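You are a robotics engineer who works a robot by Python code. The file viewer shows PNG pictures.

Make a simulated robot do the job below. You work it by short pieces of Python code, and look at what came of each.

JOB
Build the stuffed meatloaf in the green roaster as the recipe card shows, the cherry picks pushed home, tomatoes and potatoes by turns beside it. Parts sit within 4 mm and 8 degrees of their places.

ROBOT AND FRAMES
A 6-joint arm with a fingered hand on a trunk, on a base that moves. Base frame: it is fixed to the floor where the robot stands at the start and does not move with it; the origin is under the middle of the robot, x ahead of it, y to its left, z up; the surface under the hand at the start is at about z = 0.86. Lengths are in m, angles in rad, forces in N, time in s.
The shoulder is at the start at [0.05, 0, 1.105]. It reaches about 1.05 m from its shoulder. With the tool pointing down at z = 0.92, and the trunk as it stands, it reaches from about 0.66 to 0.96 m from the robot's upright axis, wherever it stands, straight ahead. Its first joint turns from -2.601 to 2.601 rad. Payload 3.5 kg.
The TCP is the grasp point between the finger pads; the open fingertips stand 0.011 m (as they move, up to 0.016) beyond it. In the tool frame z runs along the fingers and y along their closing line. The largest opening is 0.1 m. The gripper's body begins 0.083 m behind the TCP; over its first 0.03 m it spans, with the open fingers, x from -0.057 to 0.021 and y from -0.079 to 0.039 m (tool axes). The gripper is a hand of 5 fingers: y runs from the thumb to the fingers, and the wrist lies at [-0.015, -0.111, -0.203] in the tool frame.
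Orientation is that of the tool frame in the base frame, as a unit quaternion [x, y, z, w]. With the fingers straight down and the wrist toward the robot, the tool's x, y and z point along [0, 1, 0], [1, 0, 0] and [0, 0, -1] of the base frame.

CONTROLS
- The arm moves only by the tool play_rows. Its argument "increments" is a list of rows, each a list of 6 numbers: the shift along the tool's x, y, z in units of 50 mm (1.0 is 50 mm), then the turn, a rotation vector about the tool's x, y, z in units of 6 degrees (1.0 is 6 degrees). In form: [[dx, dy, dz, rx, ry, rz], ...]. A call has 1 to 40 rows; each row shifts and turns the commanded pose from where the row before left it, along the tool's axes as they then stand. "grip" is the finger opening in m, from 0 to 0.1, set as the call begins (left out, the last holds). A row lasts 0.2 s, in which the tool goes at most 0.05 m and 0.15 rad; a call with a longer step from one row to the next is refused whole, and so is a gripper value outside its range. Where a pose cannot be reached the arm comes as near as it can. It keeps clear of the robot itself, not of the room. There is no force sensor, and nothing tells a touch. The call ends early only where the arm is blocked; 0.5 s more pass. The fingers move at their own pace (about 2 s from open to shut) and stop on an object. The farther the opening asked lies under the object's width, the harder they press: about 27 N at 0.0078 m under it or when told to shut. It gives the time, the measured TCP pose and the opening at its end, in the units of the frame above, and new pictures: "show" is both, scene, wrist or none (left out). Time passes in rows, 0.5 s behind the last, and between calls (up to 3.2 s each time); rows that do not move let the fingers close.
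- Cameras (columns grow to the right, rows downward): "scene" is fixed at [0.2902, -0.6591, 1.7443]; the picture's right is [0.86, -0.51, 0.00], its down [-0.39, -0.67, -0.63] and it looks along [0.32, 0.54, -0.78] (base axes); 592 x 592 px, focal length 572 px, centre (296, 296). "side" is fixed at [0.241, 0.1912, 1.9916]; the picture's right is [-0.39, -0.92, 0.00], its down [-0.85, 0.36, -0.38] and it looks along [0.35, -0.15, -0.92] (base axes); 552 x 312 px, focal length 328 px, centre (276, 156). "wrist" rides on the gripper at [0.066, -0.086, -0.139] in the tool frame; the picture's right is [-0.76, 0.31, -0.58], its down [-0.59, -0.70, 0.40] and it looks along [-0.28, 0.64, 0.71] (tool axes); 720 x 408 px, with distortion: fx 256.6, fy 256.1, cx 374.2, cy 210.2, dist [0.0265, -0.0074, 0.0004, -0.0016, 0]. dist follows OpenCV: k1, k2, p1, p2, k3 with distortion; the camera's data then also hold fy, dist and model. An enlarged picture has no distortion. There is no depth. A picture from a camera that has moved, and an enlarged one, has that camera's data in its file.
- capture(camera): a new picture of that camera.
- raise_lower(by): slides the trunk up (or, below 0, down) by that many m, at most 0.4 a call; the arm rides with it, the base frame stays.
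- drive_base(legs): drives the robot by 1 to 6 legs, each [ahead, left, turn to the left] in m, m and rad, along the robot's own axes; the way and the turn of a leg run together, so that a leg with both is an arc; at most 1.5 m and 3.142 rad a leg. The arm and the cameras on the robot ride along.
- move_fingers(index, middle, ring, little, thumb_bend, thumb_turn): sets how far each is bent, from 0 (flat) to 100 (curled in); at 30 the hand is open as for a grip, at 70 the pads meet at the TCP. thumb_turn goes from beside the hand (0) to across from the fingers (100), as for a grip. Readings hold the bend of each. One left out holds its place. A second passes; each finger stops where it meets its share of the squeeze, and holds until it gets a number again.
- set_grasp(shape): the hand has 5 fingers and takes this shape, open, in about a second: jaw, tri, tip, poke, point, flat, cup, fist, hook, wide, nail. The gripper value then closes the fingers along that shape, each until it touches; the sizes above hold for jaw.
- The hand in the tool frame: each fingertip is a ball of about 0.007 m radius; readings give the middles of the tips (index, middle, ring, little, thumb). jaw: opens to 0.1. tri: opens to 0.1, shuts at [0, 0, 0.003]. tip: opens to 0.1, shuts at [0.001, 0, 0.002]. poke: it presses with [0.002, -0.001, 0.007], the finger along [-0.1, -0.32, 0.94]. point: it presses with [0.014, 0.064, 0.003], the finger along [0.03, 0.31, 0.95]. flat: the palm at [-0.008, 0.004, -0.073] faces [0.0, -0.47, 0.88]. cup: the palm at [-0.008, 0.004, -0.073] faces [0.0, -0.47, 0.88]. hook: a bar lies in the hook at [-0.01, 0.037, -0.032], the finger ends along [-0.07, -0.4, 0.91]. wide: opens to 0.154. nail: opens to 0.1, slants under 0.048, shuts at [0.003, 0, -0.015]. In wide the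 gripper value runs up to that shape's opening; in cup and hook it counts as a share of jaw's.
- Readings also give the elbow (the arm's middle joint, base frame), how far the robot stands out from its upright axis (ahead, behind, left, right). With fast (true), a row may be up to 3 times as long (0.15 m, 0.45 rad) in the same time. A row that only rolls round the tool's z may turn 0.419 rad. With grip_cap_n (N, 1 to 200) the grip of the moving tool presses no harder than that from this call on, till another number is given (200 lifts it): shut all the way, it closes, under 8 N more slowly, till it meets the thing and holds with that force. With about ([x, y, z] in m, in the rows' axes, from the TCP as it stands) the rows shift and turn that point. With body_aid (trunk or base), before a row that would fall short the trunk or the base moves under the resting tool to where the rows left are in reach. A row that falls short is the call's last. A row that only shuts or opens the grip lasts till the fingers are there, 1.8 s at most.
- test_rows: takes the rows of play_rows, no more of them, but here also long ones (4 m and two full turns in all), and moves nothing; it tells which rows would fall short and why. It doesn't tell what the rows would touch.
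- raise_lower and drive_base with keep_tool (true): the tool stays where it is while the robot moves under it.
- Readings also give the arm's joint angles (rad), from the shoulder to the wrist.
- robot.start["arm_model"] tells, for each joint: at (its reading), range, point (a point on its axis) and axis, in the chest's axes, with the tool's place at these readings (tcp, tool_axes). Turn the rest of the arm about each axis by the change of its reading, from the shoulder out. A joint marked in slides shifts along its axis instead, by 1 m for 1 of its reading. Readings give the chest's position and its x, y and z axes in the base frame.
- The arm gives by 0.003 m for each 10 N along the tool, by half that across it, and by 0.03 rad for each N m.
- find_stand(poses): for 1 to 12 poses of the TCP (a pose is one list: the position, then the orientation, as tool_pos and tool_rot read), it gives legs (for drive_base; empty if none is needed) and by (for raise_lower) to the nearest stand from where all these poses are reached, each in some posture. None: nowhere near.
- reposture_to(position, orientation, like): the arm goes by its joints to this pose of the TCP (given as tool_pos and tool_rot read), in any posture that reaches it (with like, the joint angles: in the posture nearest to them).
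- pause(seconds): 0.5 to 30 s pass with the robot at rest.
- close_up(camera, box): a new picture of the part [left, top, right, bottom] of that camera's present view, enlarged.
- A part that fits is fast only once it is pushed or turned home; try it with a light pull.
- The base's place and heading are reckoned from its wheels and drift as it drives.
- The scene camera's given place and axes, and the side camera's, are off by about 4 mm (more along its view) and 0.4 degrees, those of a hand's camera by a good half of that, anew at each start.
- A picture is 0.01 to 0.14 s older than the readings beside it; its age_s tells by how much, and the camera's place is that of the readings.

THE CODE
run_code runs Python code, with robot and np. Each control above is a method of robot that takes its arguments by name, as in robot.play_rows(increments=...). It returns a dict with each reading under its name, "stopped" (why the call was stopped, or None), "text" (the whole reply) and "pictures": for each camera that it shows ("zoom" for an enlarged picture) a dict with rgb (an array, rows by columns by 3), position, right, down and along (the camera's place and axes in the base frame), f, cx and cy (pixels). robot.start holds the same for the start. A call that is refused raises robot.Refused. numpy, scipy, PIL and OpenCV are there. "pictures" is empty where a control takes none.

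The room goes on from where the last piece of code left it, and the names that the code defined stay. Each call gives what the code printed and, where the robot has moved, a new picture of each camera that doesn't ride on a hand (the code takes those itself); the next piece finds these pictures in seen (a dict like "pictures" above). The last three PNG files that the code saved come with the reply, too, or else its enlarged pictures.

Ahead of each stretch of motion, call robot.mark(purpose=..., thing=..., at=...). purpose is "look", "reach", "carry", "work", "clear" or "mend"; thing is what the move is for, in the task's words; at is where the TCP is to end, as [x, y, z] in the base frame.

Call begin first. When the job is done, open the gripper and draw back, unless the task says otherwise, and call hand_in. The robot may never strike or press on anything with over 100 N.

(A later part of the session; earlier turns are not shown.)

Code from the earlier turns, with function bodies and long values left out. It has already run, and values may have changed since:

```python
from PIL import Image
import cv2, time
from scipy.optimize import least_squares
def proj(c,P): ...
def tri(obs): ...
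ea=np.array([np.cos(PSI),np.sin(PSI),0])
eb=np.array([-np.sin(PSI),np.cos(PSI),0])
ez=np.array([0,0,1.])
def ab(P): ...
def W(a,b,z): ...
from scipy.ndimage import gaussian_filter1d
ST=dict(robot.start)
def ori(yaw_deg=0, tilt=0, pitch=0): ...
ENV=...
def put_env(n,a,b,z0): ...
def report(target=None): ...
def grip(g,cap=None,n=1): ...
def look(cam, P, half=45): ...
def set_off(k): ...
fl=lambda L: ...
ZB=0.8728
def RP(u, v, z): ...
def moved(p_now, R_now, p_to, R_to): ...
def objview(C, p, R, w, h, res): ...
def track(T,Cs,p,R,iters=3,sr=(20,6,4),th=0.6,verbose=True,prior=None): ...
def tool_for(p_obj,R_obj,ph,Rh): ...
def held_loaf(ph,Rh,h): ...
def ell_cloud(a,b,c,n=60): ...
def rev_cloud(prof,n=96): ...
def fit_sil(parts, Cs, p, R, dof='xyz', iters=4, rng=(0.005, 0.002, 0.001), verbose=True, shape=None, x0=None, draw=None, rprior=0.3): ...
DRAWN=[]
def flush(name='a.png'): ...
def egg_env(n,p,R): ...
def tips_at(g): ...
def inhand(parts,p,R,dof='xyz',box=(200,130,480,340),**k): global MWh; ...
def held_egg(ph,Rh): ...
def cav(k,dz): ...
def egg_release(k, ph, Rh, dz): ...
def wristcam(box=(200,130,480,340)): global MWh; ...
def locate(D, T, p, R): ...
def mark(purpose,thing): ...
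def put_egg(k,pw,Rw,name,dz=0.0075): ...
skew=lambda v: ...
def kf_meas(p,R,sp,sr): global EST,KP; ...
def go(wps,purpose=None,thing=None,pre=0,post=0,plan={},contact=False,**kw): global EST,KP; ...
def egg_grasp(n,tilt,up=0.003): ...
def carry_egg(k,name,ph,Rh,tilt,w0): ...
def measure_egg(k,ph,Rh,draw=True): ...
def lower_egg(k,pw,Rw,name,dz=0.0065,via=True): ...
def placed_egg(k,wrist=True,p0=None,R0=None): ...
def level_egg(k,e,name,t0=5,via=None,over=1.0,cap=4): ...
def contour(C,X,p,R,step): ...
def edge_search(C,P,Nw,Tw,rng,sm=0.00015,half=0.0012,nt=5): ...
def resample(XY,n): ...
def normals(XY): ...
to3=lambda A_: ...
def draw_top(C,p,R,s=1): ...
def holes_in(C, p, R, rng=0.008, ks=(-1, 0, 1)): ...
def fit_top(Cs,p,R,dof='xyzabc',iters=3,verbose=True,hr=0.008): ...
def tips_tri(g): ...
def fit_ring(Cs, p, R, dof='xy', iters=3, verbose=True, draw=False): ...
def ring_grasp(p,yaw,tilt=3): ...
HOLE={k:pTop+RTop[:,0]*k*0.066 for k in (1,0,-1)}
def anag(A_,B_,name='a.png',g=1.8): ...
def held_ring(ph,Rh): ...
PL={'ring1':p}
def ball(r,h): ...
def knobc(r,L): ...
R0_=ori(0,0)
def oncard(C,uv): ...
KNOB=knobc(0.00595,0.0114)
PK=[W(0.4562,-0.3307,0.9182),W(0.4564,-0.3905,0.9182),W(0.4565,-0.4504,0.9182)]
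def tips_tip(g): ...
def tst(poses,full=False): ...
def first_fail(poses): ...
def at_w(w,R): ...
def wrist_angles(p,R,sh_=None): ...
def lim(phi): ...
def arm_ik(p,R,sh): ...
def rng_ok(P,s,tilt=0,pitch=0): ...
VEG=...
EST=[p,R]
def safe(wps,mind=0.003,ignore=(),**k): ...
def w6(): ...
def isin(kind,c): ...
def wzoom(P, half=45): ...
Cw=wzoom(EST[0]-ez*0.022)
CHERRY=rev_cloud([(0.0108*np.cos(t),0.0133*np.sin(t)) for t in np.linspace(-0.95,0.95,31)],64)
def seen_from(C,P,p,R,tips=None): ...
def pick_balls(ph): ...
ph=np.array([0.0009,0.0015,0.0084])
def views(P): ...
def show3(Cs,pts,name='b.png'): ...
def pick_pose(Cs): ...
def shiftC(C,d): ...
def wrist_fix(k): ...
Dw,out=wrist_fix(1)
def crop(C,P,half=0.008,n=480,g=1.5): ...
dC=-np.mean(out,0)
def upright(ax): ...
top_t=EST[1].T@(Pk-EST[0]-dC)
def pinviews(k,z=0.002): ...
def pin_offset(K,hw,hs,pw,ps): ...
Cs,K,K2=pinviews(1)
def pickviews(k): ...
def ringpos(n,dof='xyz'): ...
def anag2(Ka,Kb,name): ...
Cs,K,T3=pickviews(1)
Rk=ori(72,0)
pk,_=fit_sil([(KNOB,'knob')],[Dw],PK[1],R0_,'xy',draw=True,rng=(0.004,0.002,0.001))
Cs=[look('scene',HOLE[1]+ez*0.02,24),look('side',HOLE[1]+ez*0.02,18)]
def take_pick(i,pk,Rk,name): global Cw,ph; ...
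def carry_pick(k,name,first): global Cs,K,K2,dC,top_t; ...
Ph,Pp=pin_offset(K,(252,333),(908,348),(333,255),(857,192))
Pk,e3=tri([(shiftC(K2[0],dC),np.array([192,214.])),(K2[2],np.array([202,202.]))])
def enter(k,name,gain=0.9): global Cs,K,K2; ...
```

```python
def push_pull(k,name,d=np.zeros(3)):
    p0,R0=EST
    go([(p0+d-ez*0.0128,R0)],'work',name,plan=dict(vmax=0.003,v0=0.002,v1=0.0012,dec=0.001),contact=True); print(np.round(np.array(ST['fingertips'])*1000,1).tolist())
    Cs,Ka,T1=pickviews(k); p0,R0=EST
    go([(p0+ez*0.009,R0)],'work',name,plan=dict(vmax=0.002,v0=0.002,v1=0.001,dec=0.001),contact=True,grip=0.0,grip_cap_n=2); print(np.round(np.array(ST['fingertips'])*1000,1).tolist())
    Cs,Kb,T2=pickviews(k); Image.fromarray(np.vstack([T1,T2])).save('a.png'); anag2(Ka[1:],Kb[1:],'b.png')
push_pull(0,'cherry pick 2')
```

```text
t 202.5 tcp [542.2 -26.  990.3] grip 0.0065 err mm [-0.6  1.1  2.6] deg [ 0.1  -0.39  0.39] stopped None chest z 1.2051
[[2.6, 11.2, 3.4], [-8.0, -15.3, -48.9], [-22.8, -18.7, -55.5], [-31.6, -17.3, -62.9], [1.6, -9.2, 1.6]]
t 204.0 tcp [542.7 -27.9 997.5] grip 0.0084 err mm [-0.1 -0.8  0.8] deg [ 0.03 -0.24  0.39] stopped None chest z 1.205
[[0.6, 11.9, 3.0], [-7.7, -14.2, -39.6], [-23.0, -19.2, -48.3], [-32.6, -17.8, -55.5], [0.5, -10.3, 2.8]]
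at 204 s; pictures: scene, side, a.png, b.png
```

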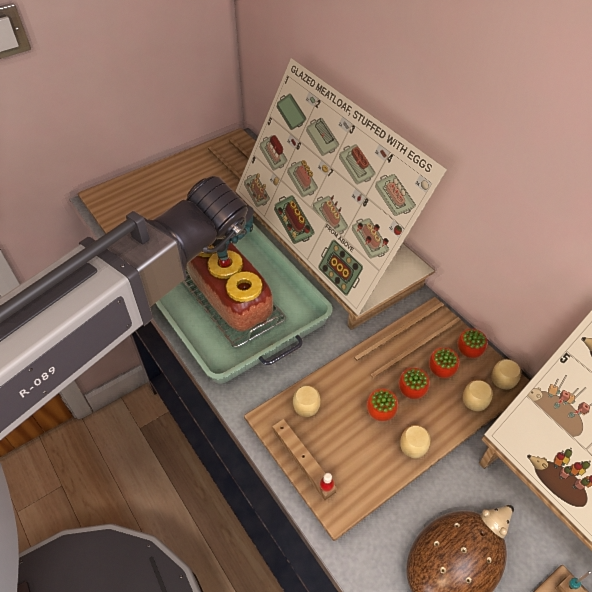

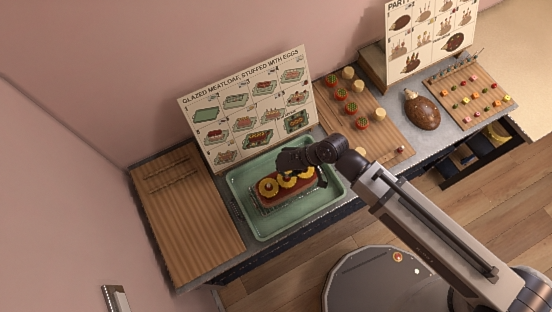

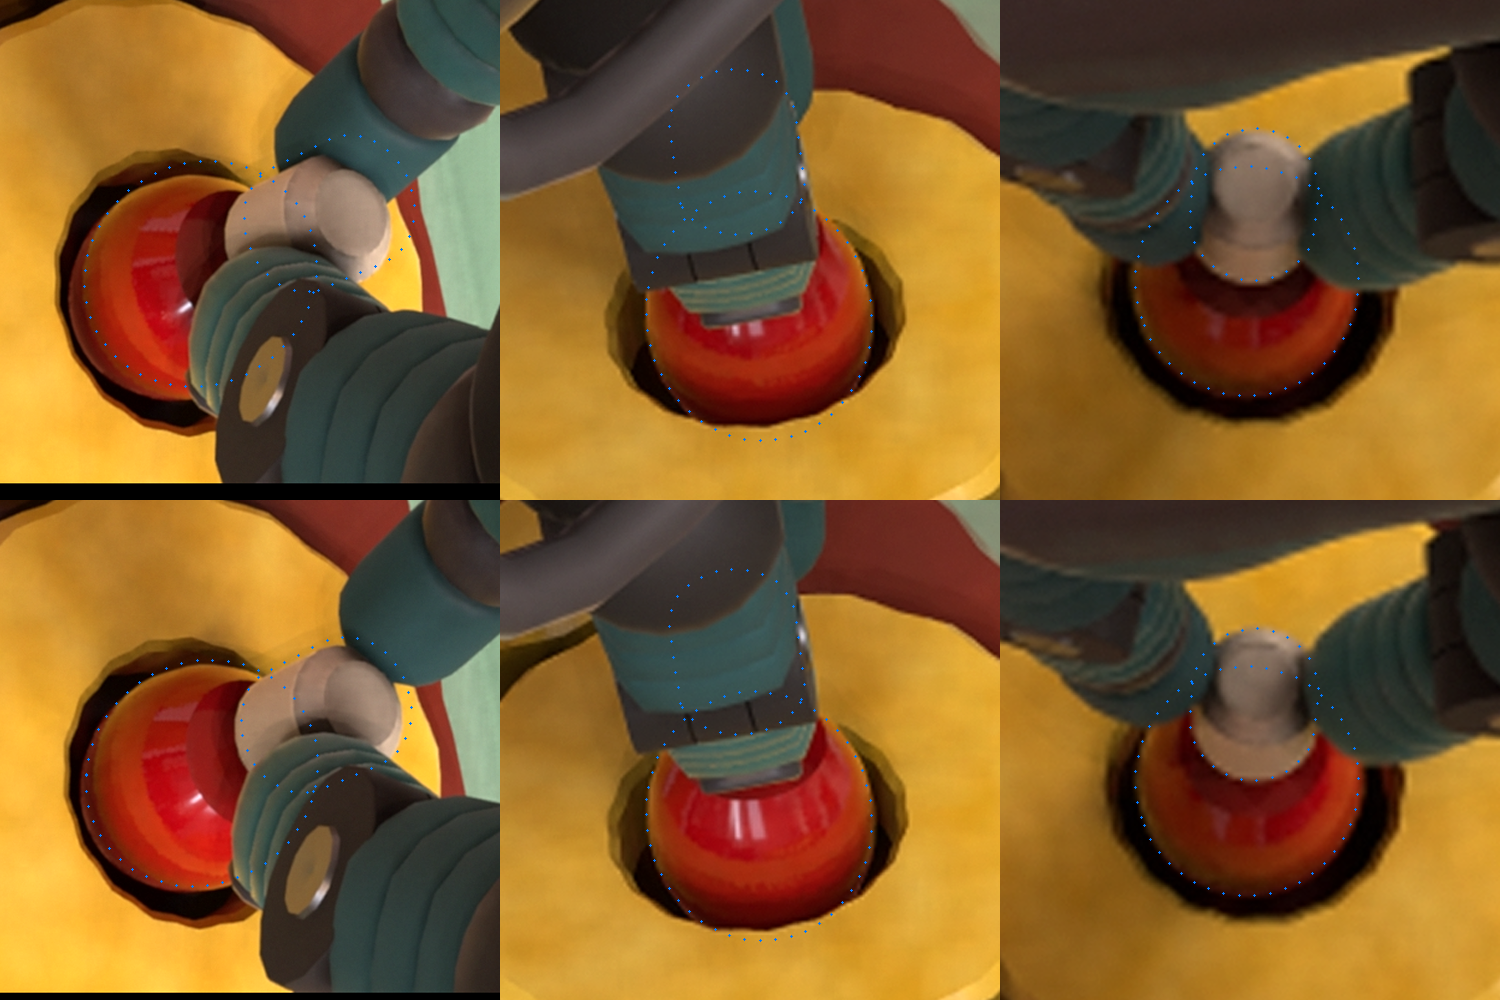

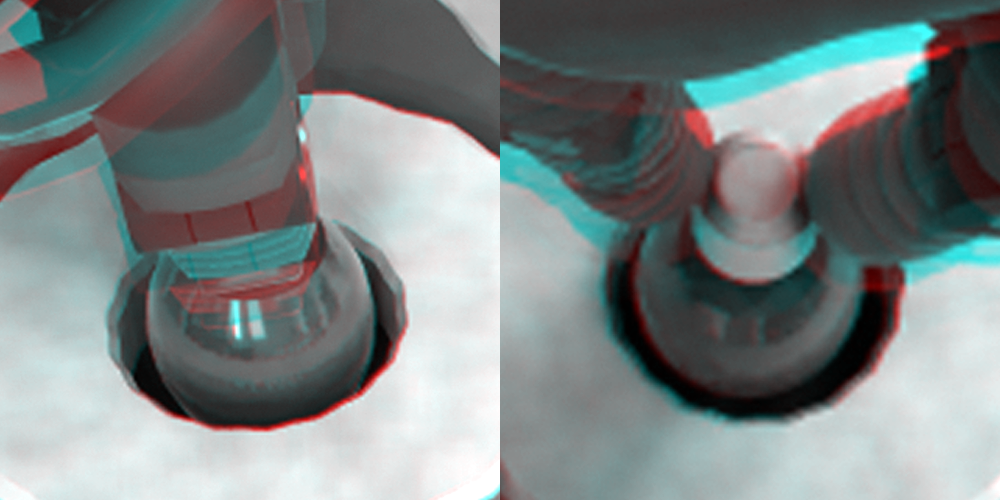

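```python
p0,R0=EST
a_,b_,_=ab(HOLE[0]); put_env('pick2',a_,b_,0.9558)
go([(p0+ez*0.022,R0)],'clear','cherry pick 2',plan=dict(v0=0.002,acc=0.004,v1=0.008,vmax=0.015),grip=0.026,grip_cap_n=12)
Rk=ori(56,0)
wps=[(W(0.54,-0.08,1.03),ori(55,0),0.04),(W(0.535,-0.25,1.02),ori(55,0),0.12),(W(0.47,-0.425,0.995),Rk,0.05),(PK[2]+ez*0.052,Rk,0.03),(PK[2]+ez*0.024,Rk)]
pl=dict(v0=0.01)
safe(wps,0.004,plan=pl,show=4)
go(wps,'reach','cherry pick 3',plan=pl); report(tuple(EST)); print(np.round(np.array(ST['fingertips'])*1000,1).tolist())
Dw=wzoom(PK[2])
pk,_=fit_sil([(KNOB,'knob')],[Dw],PK[2],R0_,'xy',draw=True,rng=(0.004,0.002,0.001)); print('knob by wrist',(ab(pk)*1000).round(1),(ab(PK[2])*1000).round(1))
def knobpos(k,draw=False):
    Cs=[look('scene',HOLE[k]+ez*0.02,24),look('side',HOLE[k]+ez*0.02,18)]
    q,_=fit_sil([(KNOB,'knob')],Cs,HOLE[k]+ez*0.0285,R0_,'xyz',draw=draw,rng=(0.002,0.001,0.0007)); print('knob',k,(ab(q)*1000).round(1),(ab(HOLE[k]+ez*0.028)*1000).round(1)); return q
PL['pick1']=knobpos(1); PL['pick2']=knobpos(0,True)
for n in ('ring1','ring2','ring3'): PL[n]=W(*ringpos(n)/1000); print(n,(ab(PL[n])*1000).round(1))
flush('c.png')
```

```text
t 205.1 tcp [ 542.1  -28.2 1019.3] grip 0.0239 err mm [-0.7 -1.1  0.6] deg [ 0.03 -0.24  0.39] stopped None chest z 1.2049
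rows 14 reach 0.502..0.533 j5 1.93 | pick3-index 5.2@14; pick2-index 14.2@0; pick1-index 40.8@0; ring2-thumb 41.5@0
t 209.1 tcp [ 457.1 -449.3  942.4] grip 0.0251 err mm [0.6 1.1 0.2] deg [ 0.14 -0.29 -0.13] stopped None chest z 1.2033
t 209.1 tcp [ 457.1 -449.3  942.4] grip 0.0251 err mm [0.4 0.7 0.1] deg [ 0.14 -0.27 -0.13] stopped None chest z 1.2033
[[-0.1, 19.4, 3.9], [-7.2, -12.6, -32.7], [-24.6, -15.6, -41.1], [-33.0, -15.5, -49.8], [0.4, -21.3, 3.1]]
n [36] med 0.05  knob by wrist [ 457.1 -451.8  918.2] [ 456.5 -450.4  918.2]
n [40, 25] med 0.04  knob 1 [539.6  39.7 983.8] [539.4  40.3 983.8]
n [39, 23] med 0.04  knob 0 [539.9 -26.2 983.8] [540.  -25.7 983.8]
ring1 [540.3  39.5 965.8]
ring2 [539.4 -26.2 965.6]
ring3 [539.3 -92.7 965.5]
at 209 s; pictures: scene, side, c.png
```

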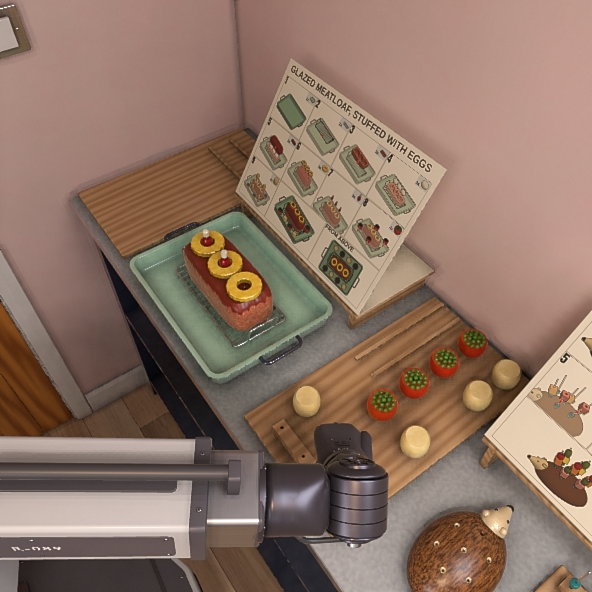

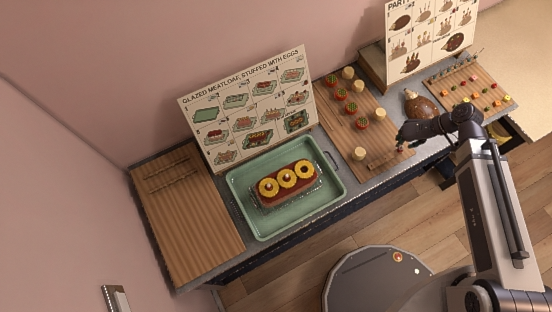

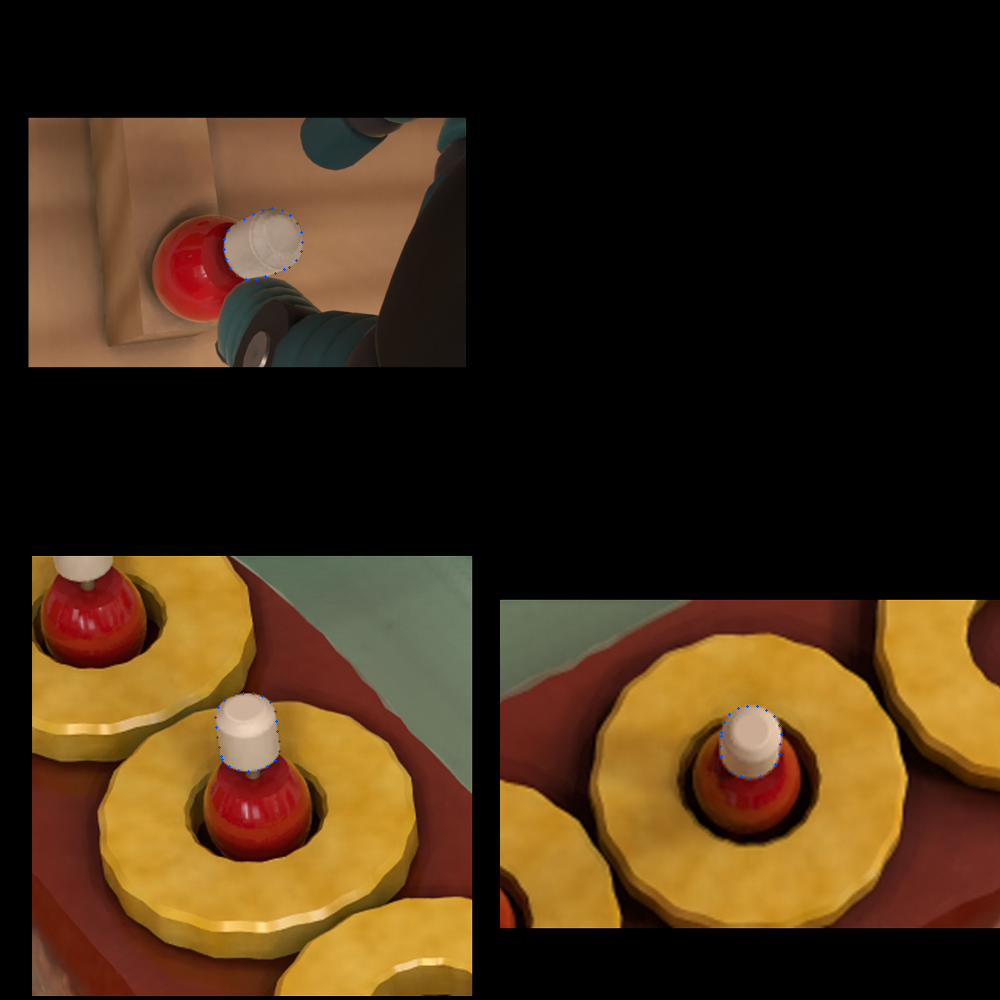

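```python
HOLE[1]=W(0.5396,0.0397,0.9558); HOLE[0]=W(0.5399,-0.0262,0.9558); HOLE[-1]=W(0.5402,-0.0923,0.9558)
take_pick(2,pk*0.8+PK[2]*0.2,Rk,'cherry pick 3')
```

```text
t 210.4 tcp [ 458.1 -453.1  926.3] grip 0.0251 err mm [ 0.8 -1.  -0. ] deg [ 0.14 -0.29 -0.13] stopped None chest z 1.2033
t 210.4 tcp [ 458.1 -453.1  926.3] grip 0.0251 err mm [ 0.5 -0.7  0. ] deg [ 0.14 -0.27 -0.13] stopped None chest z 1.2033
n [39] med 0.06  knob in tool [0.9 0.2 8.1]
t 212.1 tcp [ 458.  -453.1  926.3] grip 0.0060 err mm [ 0.4 -0.7  0. ] deg [ 0.14 -0.27 -0.13] stopped None chest z 1.2033
  tips [[2.0, 10.0, 2.8], [-8.0, -15.2, -38.0], [-23.1, -18.9, -46.5], [-31.1, -16.9, -56.0], [-0.3, -10.1, 2.3]] [67.0, 95.0, 97.0, 100.0, 68.0, 100.0]
n [18] med 0.06  knob in tool [ 0.7 -0.2  8.1]
t 213.6 tcp [ 457.1 -453.4  951.4] grip 0.0052 err mm [-0.5 -1.  -0.9] deg [ 0.14 -0.27 -0.13] stopped None chest z 1.2033
[[2.0, 10.0, 2.8], [-7.9, -16.4, -48.5], [-23.4, -19.4, -55.4], [-31.4, -17.4, -61.7], [-0.2, -10.2, 3.1]]
n [18] med 0.09  knob in tool [ 1.1 -0.3  8.1]
n [35] med 0.12  cherry in tool [ 1.1  0.5 26. ]
at 214 s; pictures: scene, side, c.png
```

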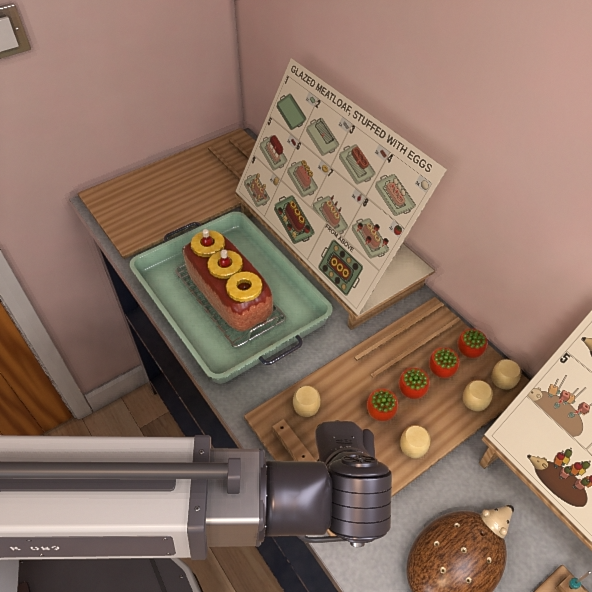

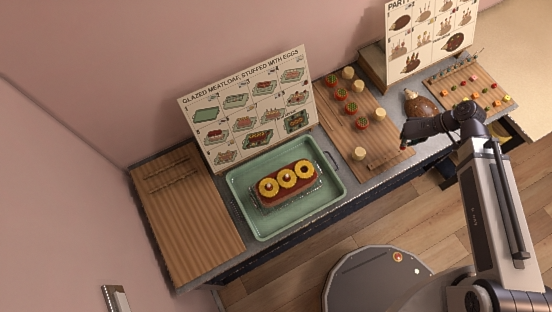

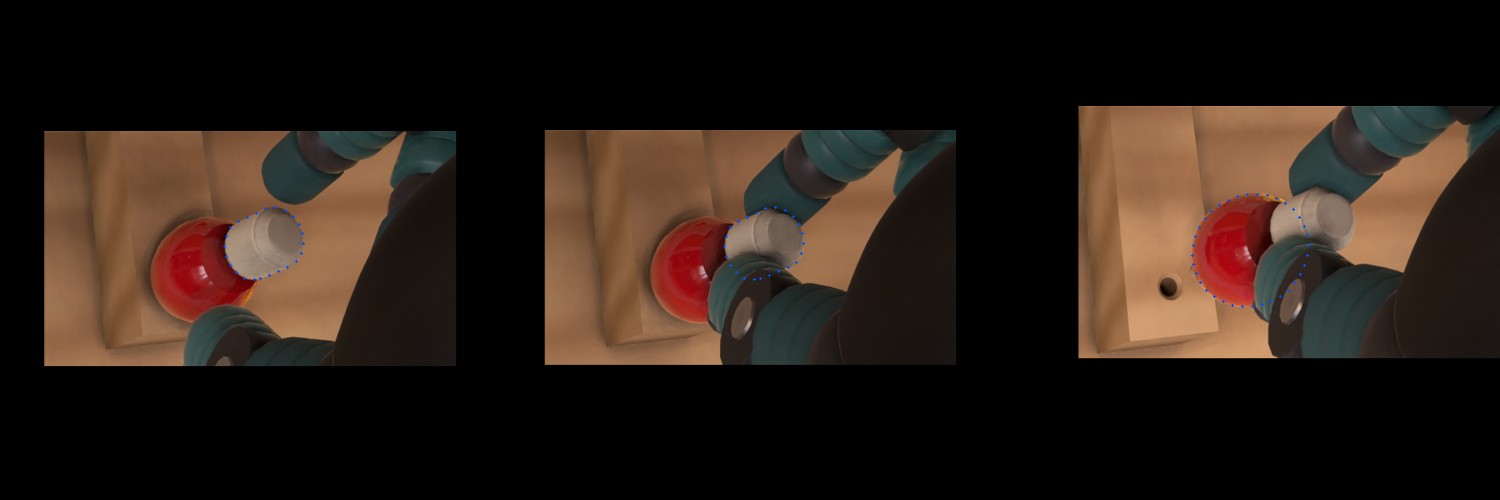

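```python
def carry_pick(k,name,first,yaw=55):
    global dC,top_t,Cs,K,K2
    Rp=ori(yaw,0); pt=HOLE[k]+ez*(0.0416+0.0075)-Rp@(ph+[0,0.001,0]); qt=ab(pt)
    wps=first+[(W(qt[0],qt[1]-0.006,1.042),Rp,0.03),(pt,Rp)]
    pl=dict(v0=0.006,vmax=0.04,dec=0.007,v1=0.002)
    safe(wps,0.003,plan=pl,extra=pick_balls(ph),show=6,ignore=('ring%d'%(2-k),))
    go(wps,'carry',name,plan=pl); report(tuple(EST)); print(np.round(np.array(ST['fingertips'])*1000,1).tolist())
    Dw,out=wrist_fix(k); dC=-np.mean(out,0); top_t=ph-[0,0,0.0114]
    Cs,K,K2=pinviews(k,0.003)
carry_pick(-1,'cherry pick 3',[(W(0.472,-0.43,0.995),ori(55,0),0.04),(W(0.545,-0.25,1.042),ori(50,0),0.12)],yaw=48)
```

```text
rows 14 reach 0.503..0.515 j5 1.93 | ring3-held -4.4@14; top-held 5.6@14; holder-held 11.5@0; boardR-held 27.7@0; ring2-held 30.4@14; counter-held 40.5@0
t 217.2 tcp [ 541.1  -91.8 1012.1] grip 0.0054 err mm [ 0.5  1.7 -0.9] deg [-0.06  0.15  0.22] stopped None chest z 1.2051
t 217.2 tcp [ 541.1  -91.8 1012.1] grip 0.0054 err mm [ 0.3  1.2 -0.6] deg [-0.04  0.14  0.21] stopped None chest z 1.2051
[[2.0, 10.0, 2.8], [-7.9, -16.4, -48.5], [-23.4, -19.4, -55.4], [-32.2, -16.7, -63.7], [1.7, -9.9, 3.0]]
n [73] med 0.19 ring1 [ 0.92 -0.43  0.23]
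n [82] med 0.14 ring2 [-0.21 -1.    1.44]
n [70] med 0.14 ring3 [-0.35 -0.35  0.88]
at 217 s; pictures: scene, side, a.png
```

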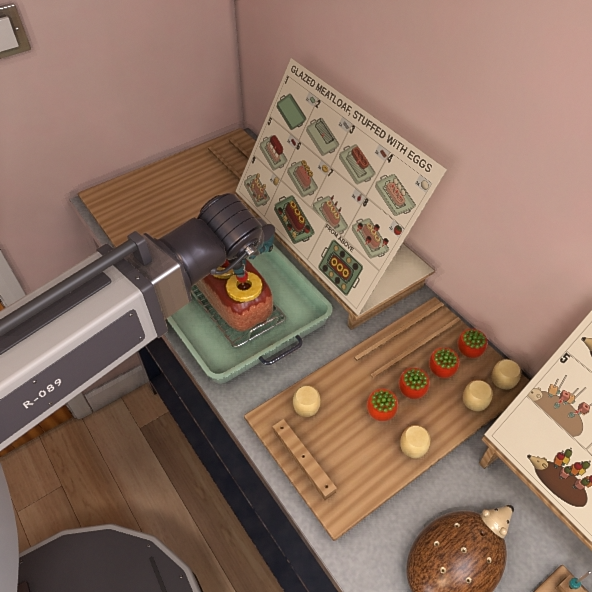

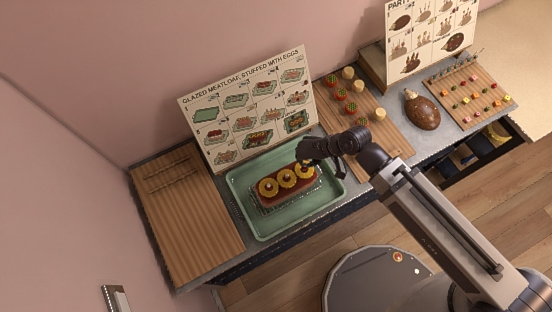

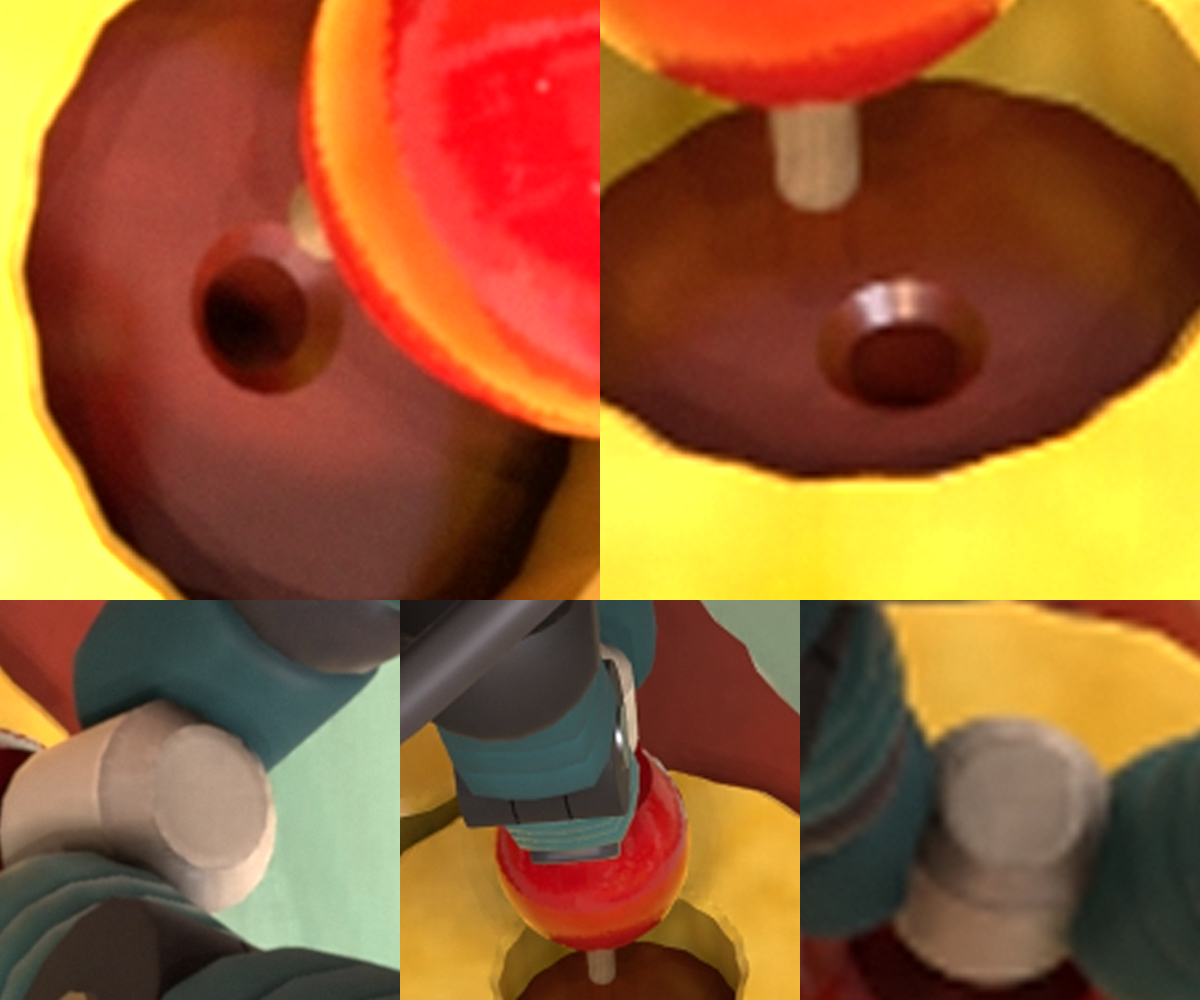

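```python
dC=-out[-1]
Ph,Pp=pin_offset(K,(268,309),(902,343),(328,218),(818,179))
Pk,e3=tri([(shiftC(K2[0],dC),np.array([211,197.])),(K2[2],np.array([208,202.]))]); print('axis',(ab(Pk-Pp)*1000).round(2),e3)
```

```text
hole [540.64 -91.74 955.92] pin [538.88 -89.95 964.77] pin - hole [-1.76  1.79  8.85] [0.32 0.39]
axis [-0.33 -1.69 53.27] [0.00024513252488359125, 0.00024513252488363705]
at 217 s; pictures: none, as the robot has not moved
```

```python
enter(-1,'cherry pick 3',gain=0.85)
```

```text
t 218.7 tcp [ 542.6  -96.7 1001.1] grip 0.0054 err mm [ 0.4 -2.3  1.3] deg [-0.04  0.14  0.21] stopped None chest z 1.2051
[[2.0, 10.0, 2.8], [-7.9, -16.4, -48.5], [-23.4, -19.4, -55.4], [-32.2, -16.7, -63.7], [1.7, -9.9, 3.0]]
at 219 s; pictures: scene, side, a.png, b.png
```

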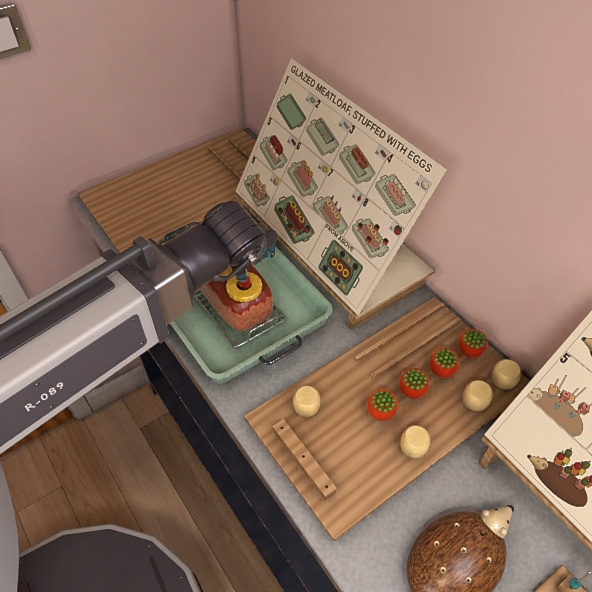

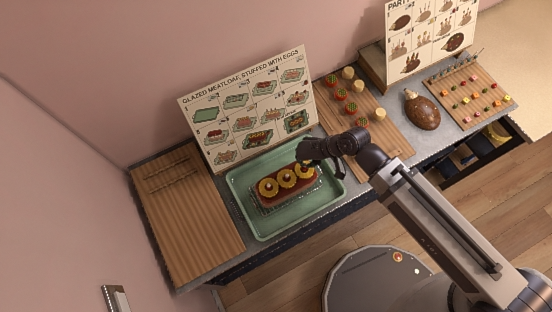

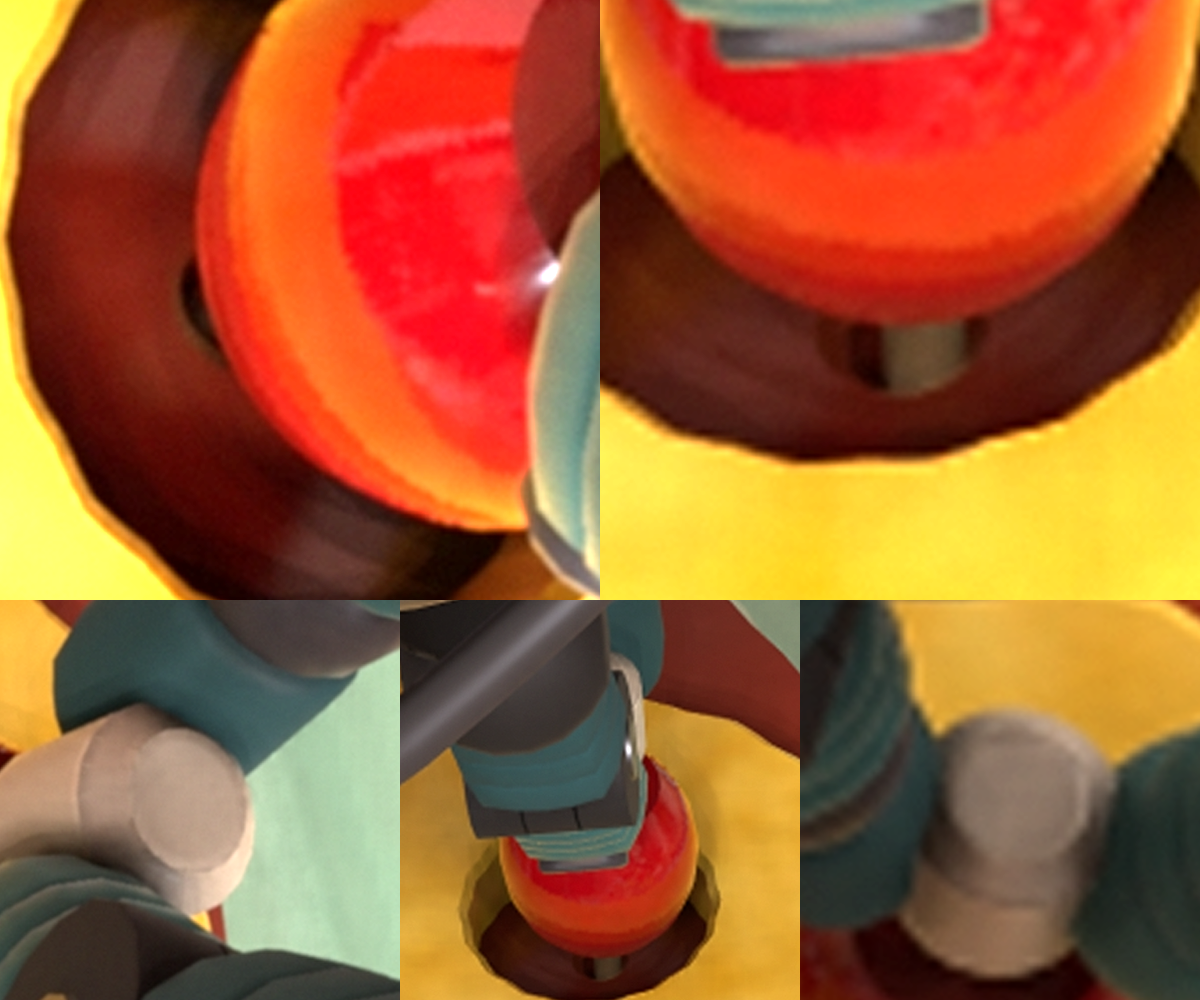

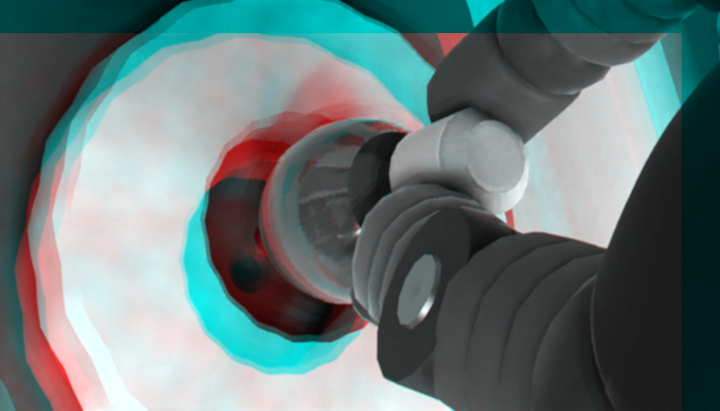

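```python
push_pull(-1,'cherry pick 3',d=-ea*0.0003+eb*0.0013)
```

```text
t 220.0 tcp [541.8 -93.4 989.8] grip 0.0055 err mm [-0.1 -0.2  2.8] deg [ 0.02 -0.01  0.21] stopped None chest z 1.2052
[[2.0, 10.0, 2.8], [-7.9, -16.4, -48.5], [-23.4, -19.4, -55.4], [-32.2, -16.7, -63.7], [1.7, -9.9, 3.0]]
t 221.5 tcp [541.9 -92.9 995.9] grip 0.0082 err mm [-0.1  0.3 -0.1] deg [-0.04  0.14  0.21] stopped None chest z 1.2051
[[1.3, 13.3, 3.0], [-7.9, -13.6, -40.3], [-22.9, -17.4, -47.7], [-31.6, -16.9, -54.9], [1.0, -11.4, 3.3]]
at 221 s; pictures: scene, side, a.png, b.png
```

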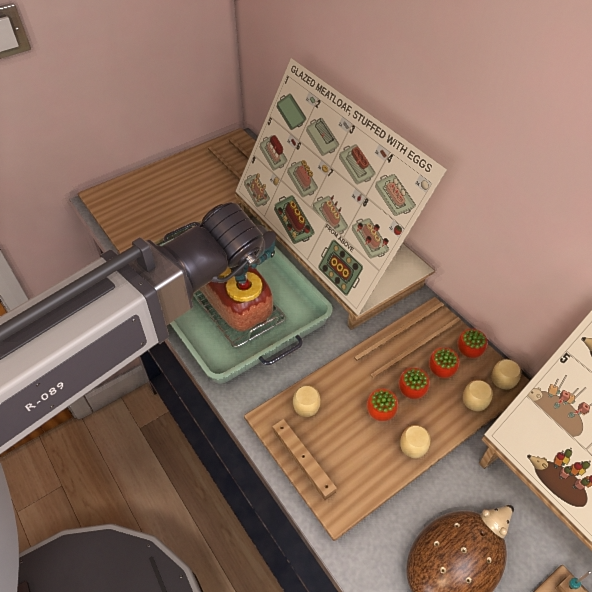

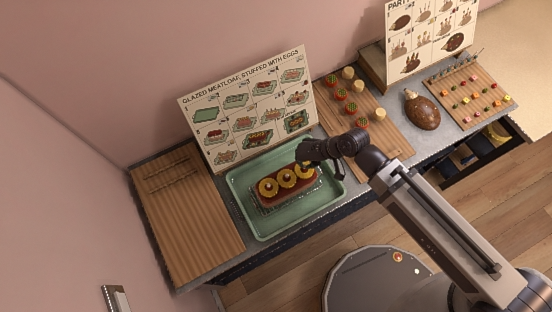

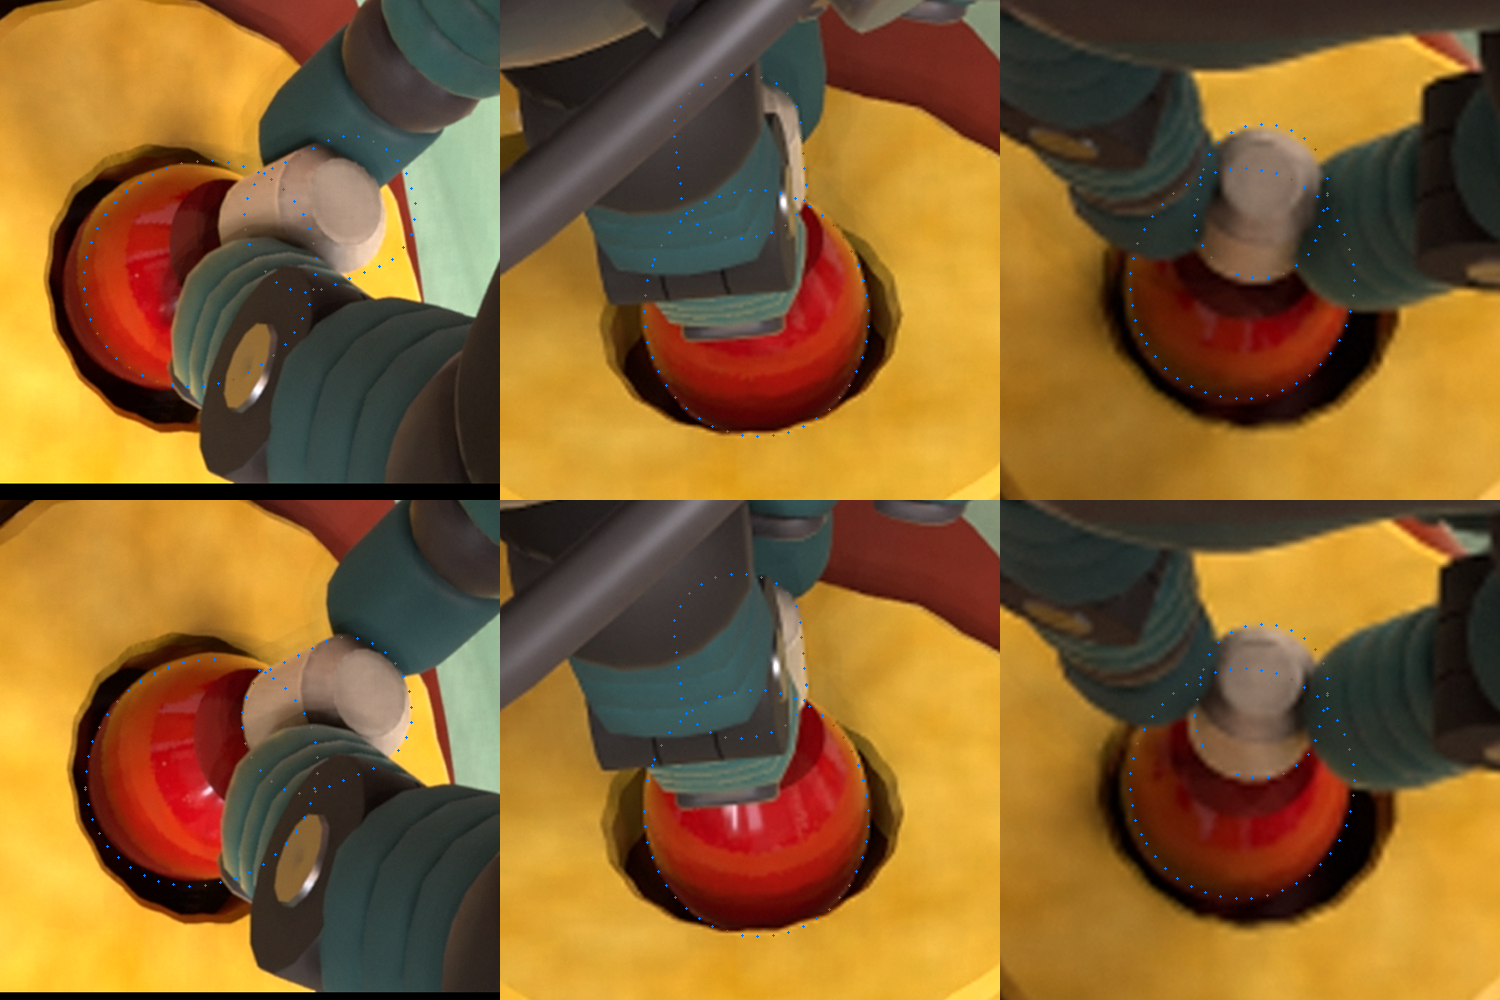

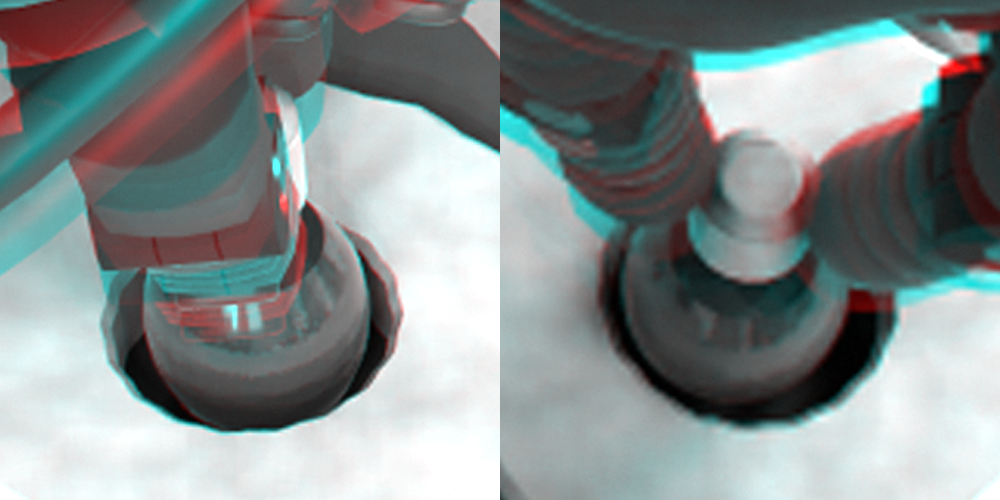

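```python
a_,b_,_=ab(HOLE[-1]); put_env('pick3',a_,b_,0.9558)
VP={n:W(a_/1000,b_/1000,ZB) for n,(a_,b_) in VEG.items()}
CV={n:[look('scene',q+ez*0.018,28),look('side',q+ez*0.018,20)] for n,q in VP.items()}
T=[[crop(C,VP[n]+ez*0.018,0.036,480,1.1)['rgb'] for C in CV[n]] for n in ('tom1','tom4','pot2')]
Image.fromarray(np.vstack([np.hstack([t[i] for t in T]) for i in (0,1)])).save('a.png')
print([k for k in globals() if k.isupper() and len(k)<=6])
```

```text
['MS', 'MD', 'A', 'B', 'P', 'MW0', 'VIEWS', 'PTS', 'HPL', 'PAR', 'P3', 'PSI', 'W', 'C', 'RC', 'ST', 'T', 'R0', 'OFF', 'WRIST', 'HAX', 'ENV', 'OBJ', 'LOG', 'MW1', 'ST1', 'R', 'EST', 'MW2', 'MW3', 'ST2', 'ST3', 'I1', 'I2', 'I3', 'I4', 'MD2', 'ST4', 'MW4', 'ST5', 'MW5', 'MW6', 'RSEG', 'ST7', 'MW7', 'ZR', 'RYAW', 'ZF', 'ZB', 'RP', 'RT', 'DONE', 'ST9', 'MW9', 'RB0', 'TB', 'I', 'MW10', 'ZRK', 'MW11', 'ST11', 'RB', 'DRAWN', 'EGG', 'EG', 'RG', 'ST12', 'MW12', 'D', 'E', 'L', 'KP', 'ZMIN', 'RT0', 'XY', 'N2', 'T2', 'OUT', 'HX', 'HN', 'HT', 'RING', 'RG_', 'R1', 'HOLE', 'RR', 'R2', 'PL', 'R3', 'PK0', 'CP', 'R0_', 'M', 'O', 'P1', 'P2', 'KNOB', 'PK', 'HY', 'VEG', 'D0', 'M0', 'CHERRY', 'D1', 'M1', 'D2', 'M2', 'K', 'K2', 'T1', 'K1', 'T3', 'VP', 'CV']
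at 221 s; pictures: a.png
```

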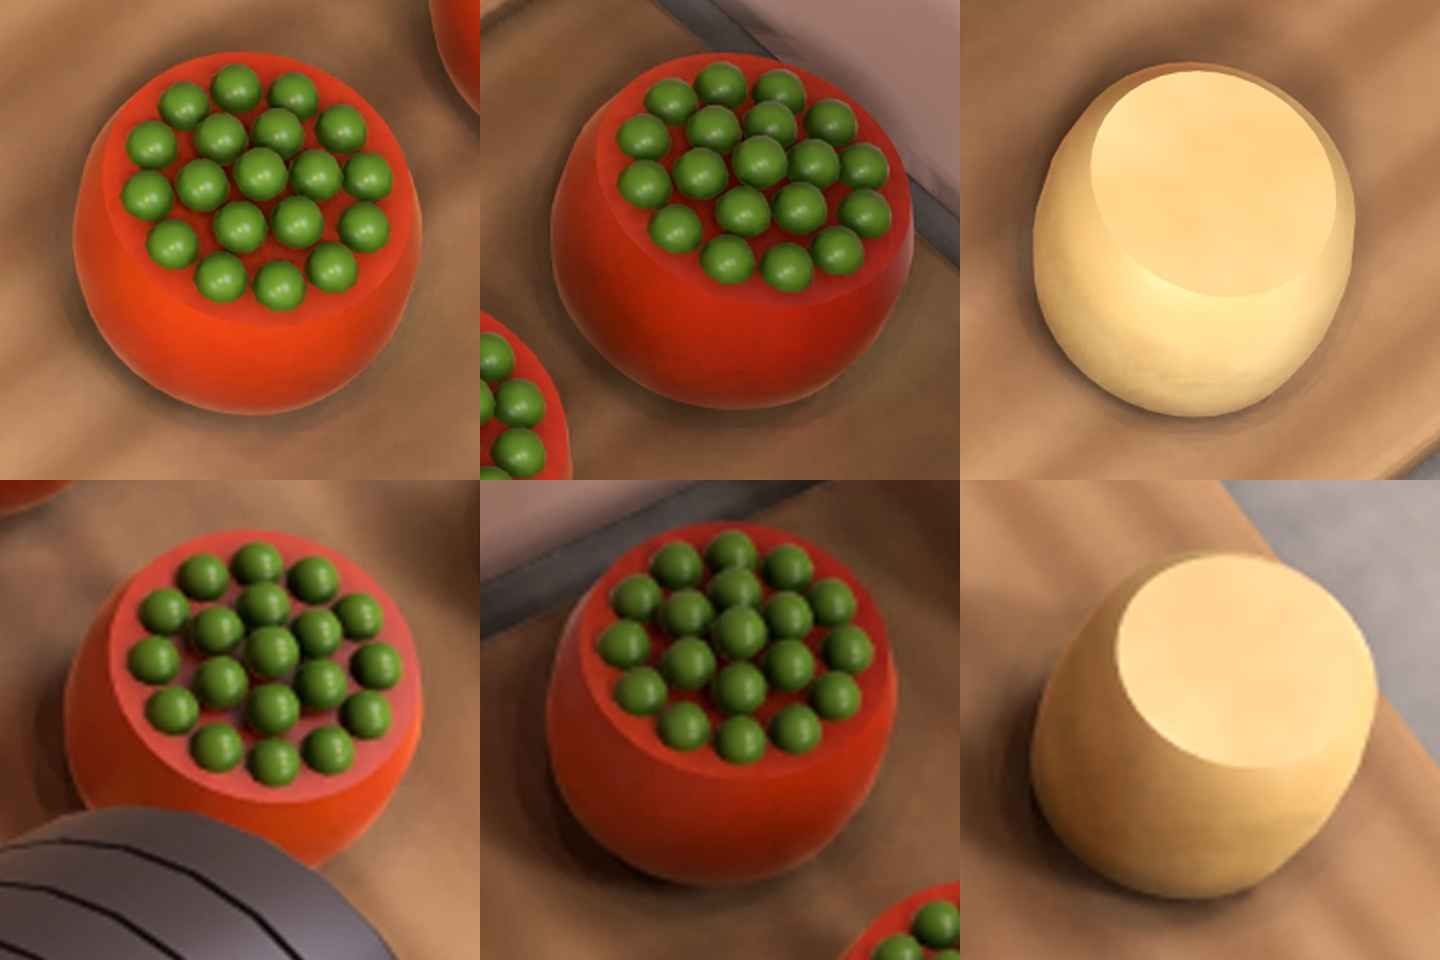

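```python
from scipy.spatial import ConvexHull
def vprof(th,n=14):
    Rm,ze,h,H=th; z=np.linspace(0,H,n); return [(Rm*np.sqrt(np.clip(1-((zz-ze)/h)**2,0.01,1)),-zz) for zz in z]
def edges_of(C,X,p,kind,rng=0.002):
    im=np.asarray(C['rgb']).astype(np.float32); ppm=C['f']/((p-C['position'])@C['along']); rg=rng*ppm
    Xc,qc,N=contour(C,X,p,R0_,0.0015*ppm); pad=max(3,0.0012*ppm); ss=np.arange(-rg-2*pad,rg+2*pad+0.01,0.5)
    G=(qc[:,None,:]+N[:,None,:]*ss[None,:,None]-0.5).astype(np.float32); pr=cv2.remap(im,G[...,0],G[...,1],cv2.INTER_LINEAR)
    g=np.linalg.norm(gaussian_filter1d(pr,2,axis=1,order=1),axis=2); k=int(pad*2)
    ok=np.roll(isin(kind,pr),k,1)&(np.abs(ss)<=rg)[None]&~np.roll(isin(kind,pr),-k,1); g2=g*ok; j=g2.argmax(1); i=np.arange(len(j)); good=g2[i,j]>1.0
    return qc[good]+N[good]*ss[j[good]][:,None],ppm
def sd(C,X,p,Q):
    h=ConvexHull(proj(C,p+X@R0_.T)); return (Q@h.equations[:,:2].T+h.equations[:,2]).max(1)
SH={}
for kind,th in (('tom',[0.0258,0.018,0.03,0.032]),('pot',[0.023,0.017,0.033,0.038])):
    names=[n for n in VP if n.startswith(kind)]; th=np.array(th)
    for it in range(3):
        X=rev_cloud(vprof(th),72); obs=[(i,C)+edges_of(C,X,VP[n],kind,(0.003,0.0015,0.001)[it]) for i,n in enumerate(names) for C in CV[n]]
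        def f(x):
            X=rev_cloud(vprof(x[:4]),72); return np.concatenate([sd(C,X,VP[names[i]]+W(x[4+2*i],x[5+2*i],0),Q)/ppm*1000 for i,C,Q,ppm in obs if len(Q)])
        s=least_squares(f,np.r_[th,np.zeros(8)],loss='cauchy',f_scale=0.25,x_scale=0.001,diff_step=None); th=s.x[:4]
        for i,n in enumerate(names): VP[n]=VP[n]+W(s.x[4+2*i],s.x[5+2*i],0)
    SH[kind]=th; print(kind,(th*1000).round(1),'med %.2f'%np.median(np.abs(s.fun)),[len(o[2]) for o in obs],{n:(ab(VP[n])*1000).round(1).tolist() for n in names}); print(np.round(np.array(vprof(th,8))*1000,1).tolist())
VX={k:rev_cloud(vprof(SH[k]),96) for k in SH}
for n in ('tom4','pot2'): fit_sil([(VX[n[:3]],n[:3])],CV[n],VP[n],R0_,'xy',draw=True,rng=(0.001,))
flush('a.png')
```

```text
tom [25.7 20.1 29.3 33.9] med 0.12 [114, 77, 114, 114, 115, 114, 113, 115] {'tom1': [616.1, -395.3, 872.8], 'tom2': [688.1, -395.2, 872.8], 'tom3': [760.0, -395.1, 872.8], 'tom4': [831.9, -395.0, 872.8]}
[[18.8, -0.0], [22.0, -4.8], [24.1, -9.7], [25.3, -14.5], [25.7, -19.4], [25.5, -24.2], [24.5, -29.0], [22.7, -33.9]]
pot [23.1 19.8 35.5 33.5] med 0.13 [1, 4, 18, 27, 44, 55, 82, 78] {'pot1': [517.5, -316.1, 872.8], 'pot2': [616.4, -475.4, 872.8], 'pot3': [760.3, -475.0, 872.8], 'pot4': [832.1, -474.9, 872.8]}
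[[19.2, -0.0], [20.9, -4.8], [22.1, -9.6], [22.8, -14.4], [23.1, -19.1], [23.0, -23.9], [22.4, -28.7], [21.3, -33.5]]
n [111, 112] med 0.12  n [132, 97] med 0.26
at 221 s; pictures: a.png
```

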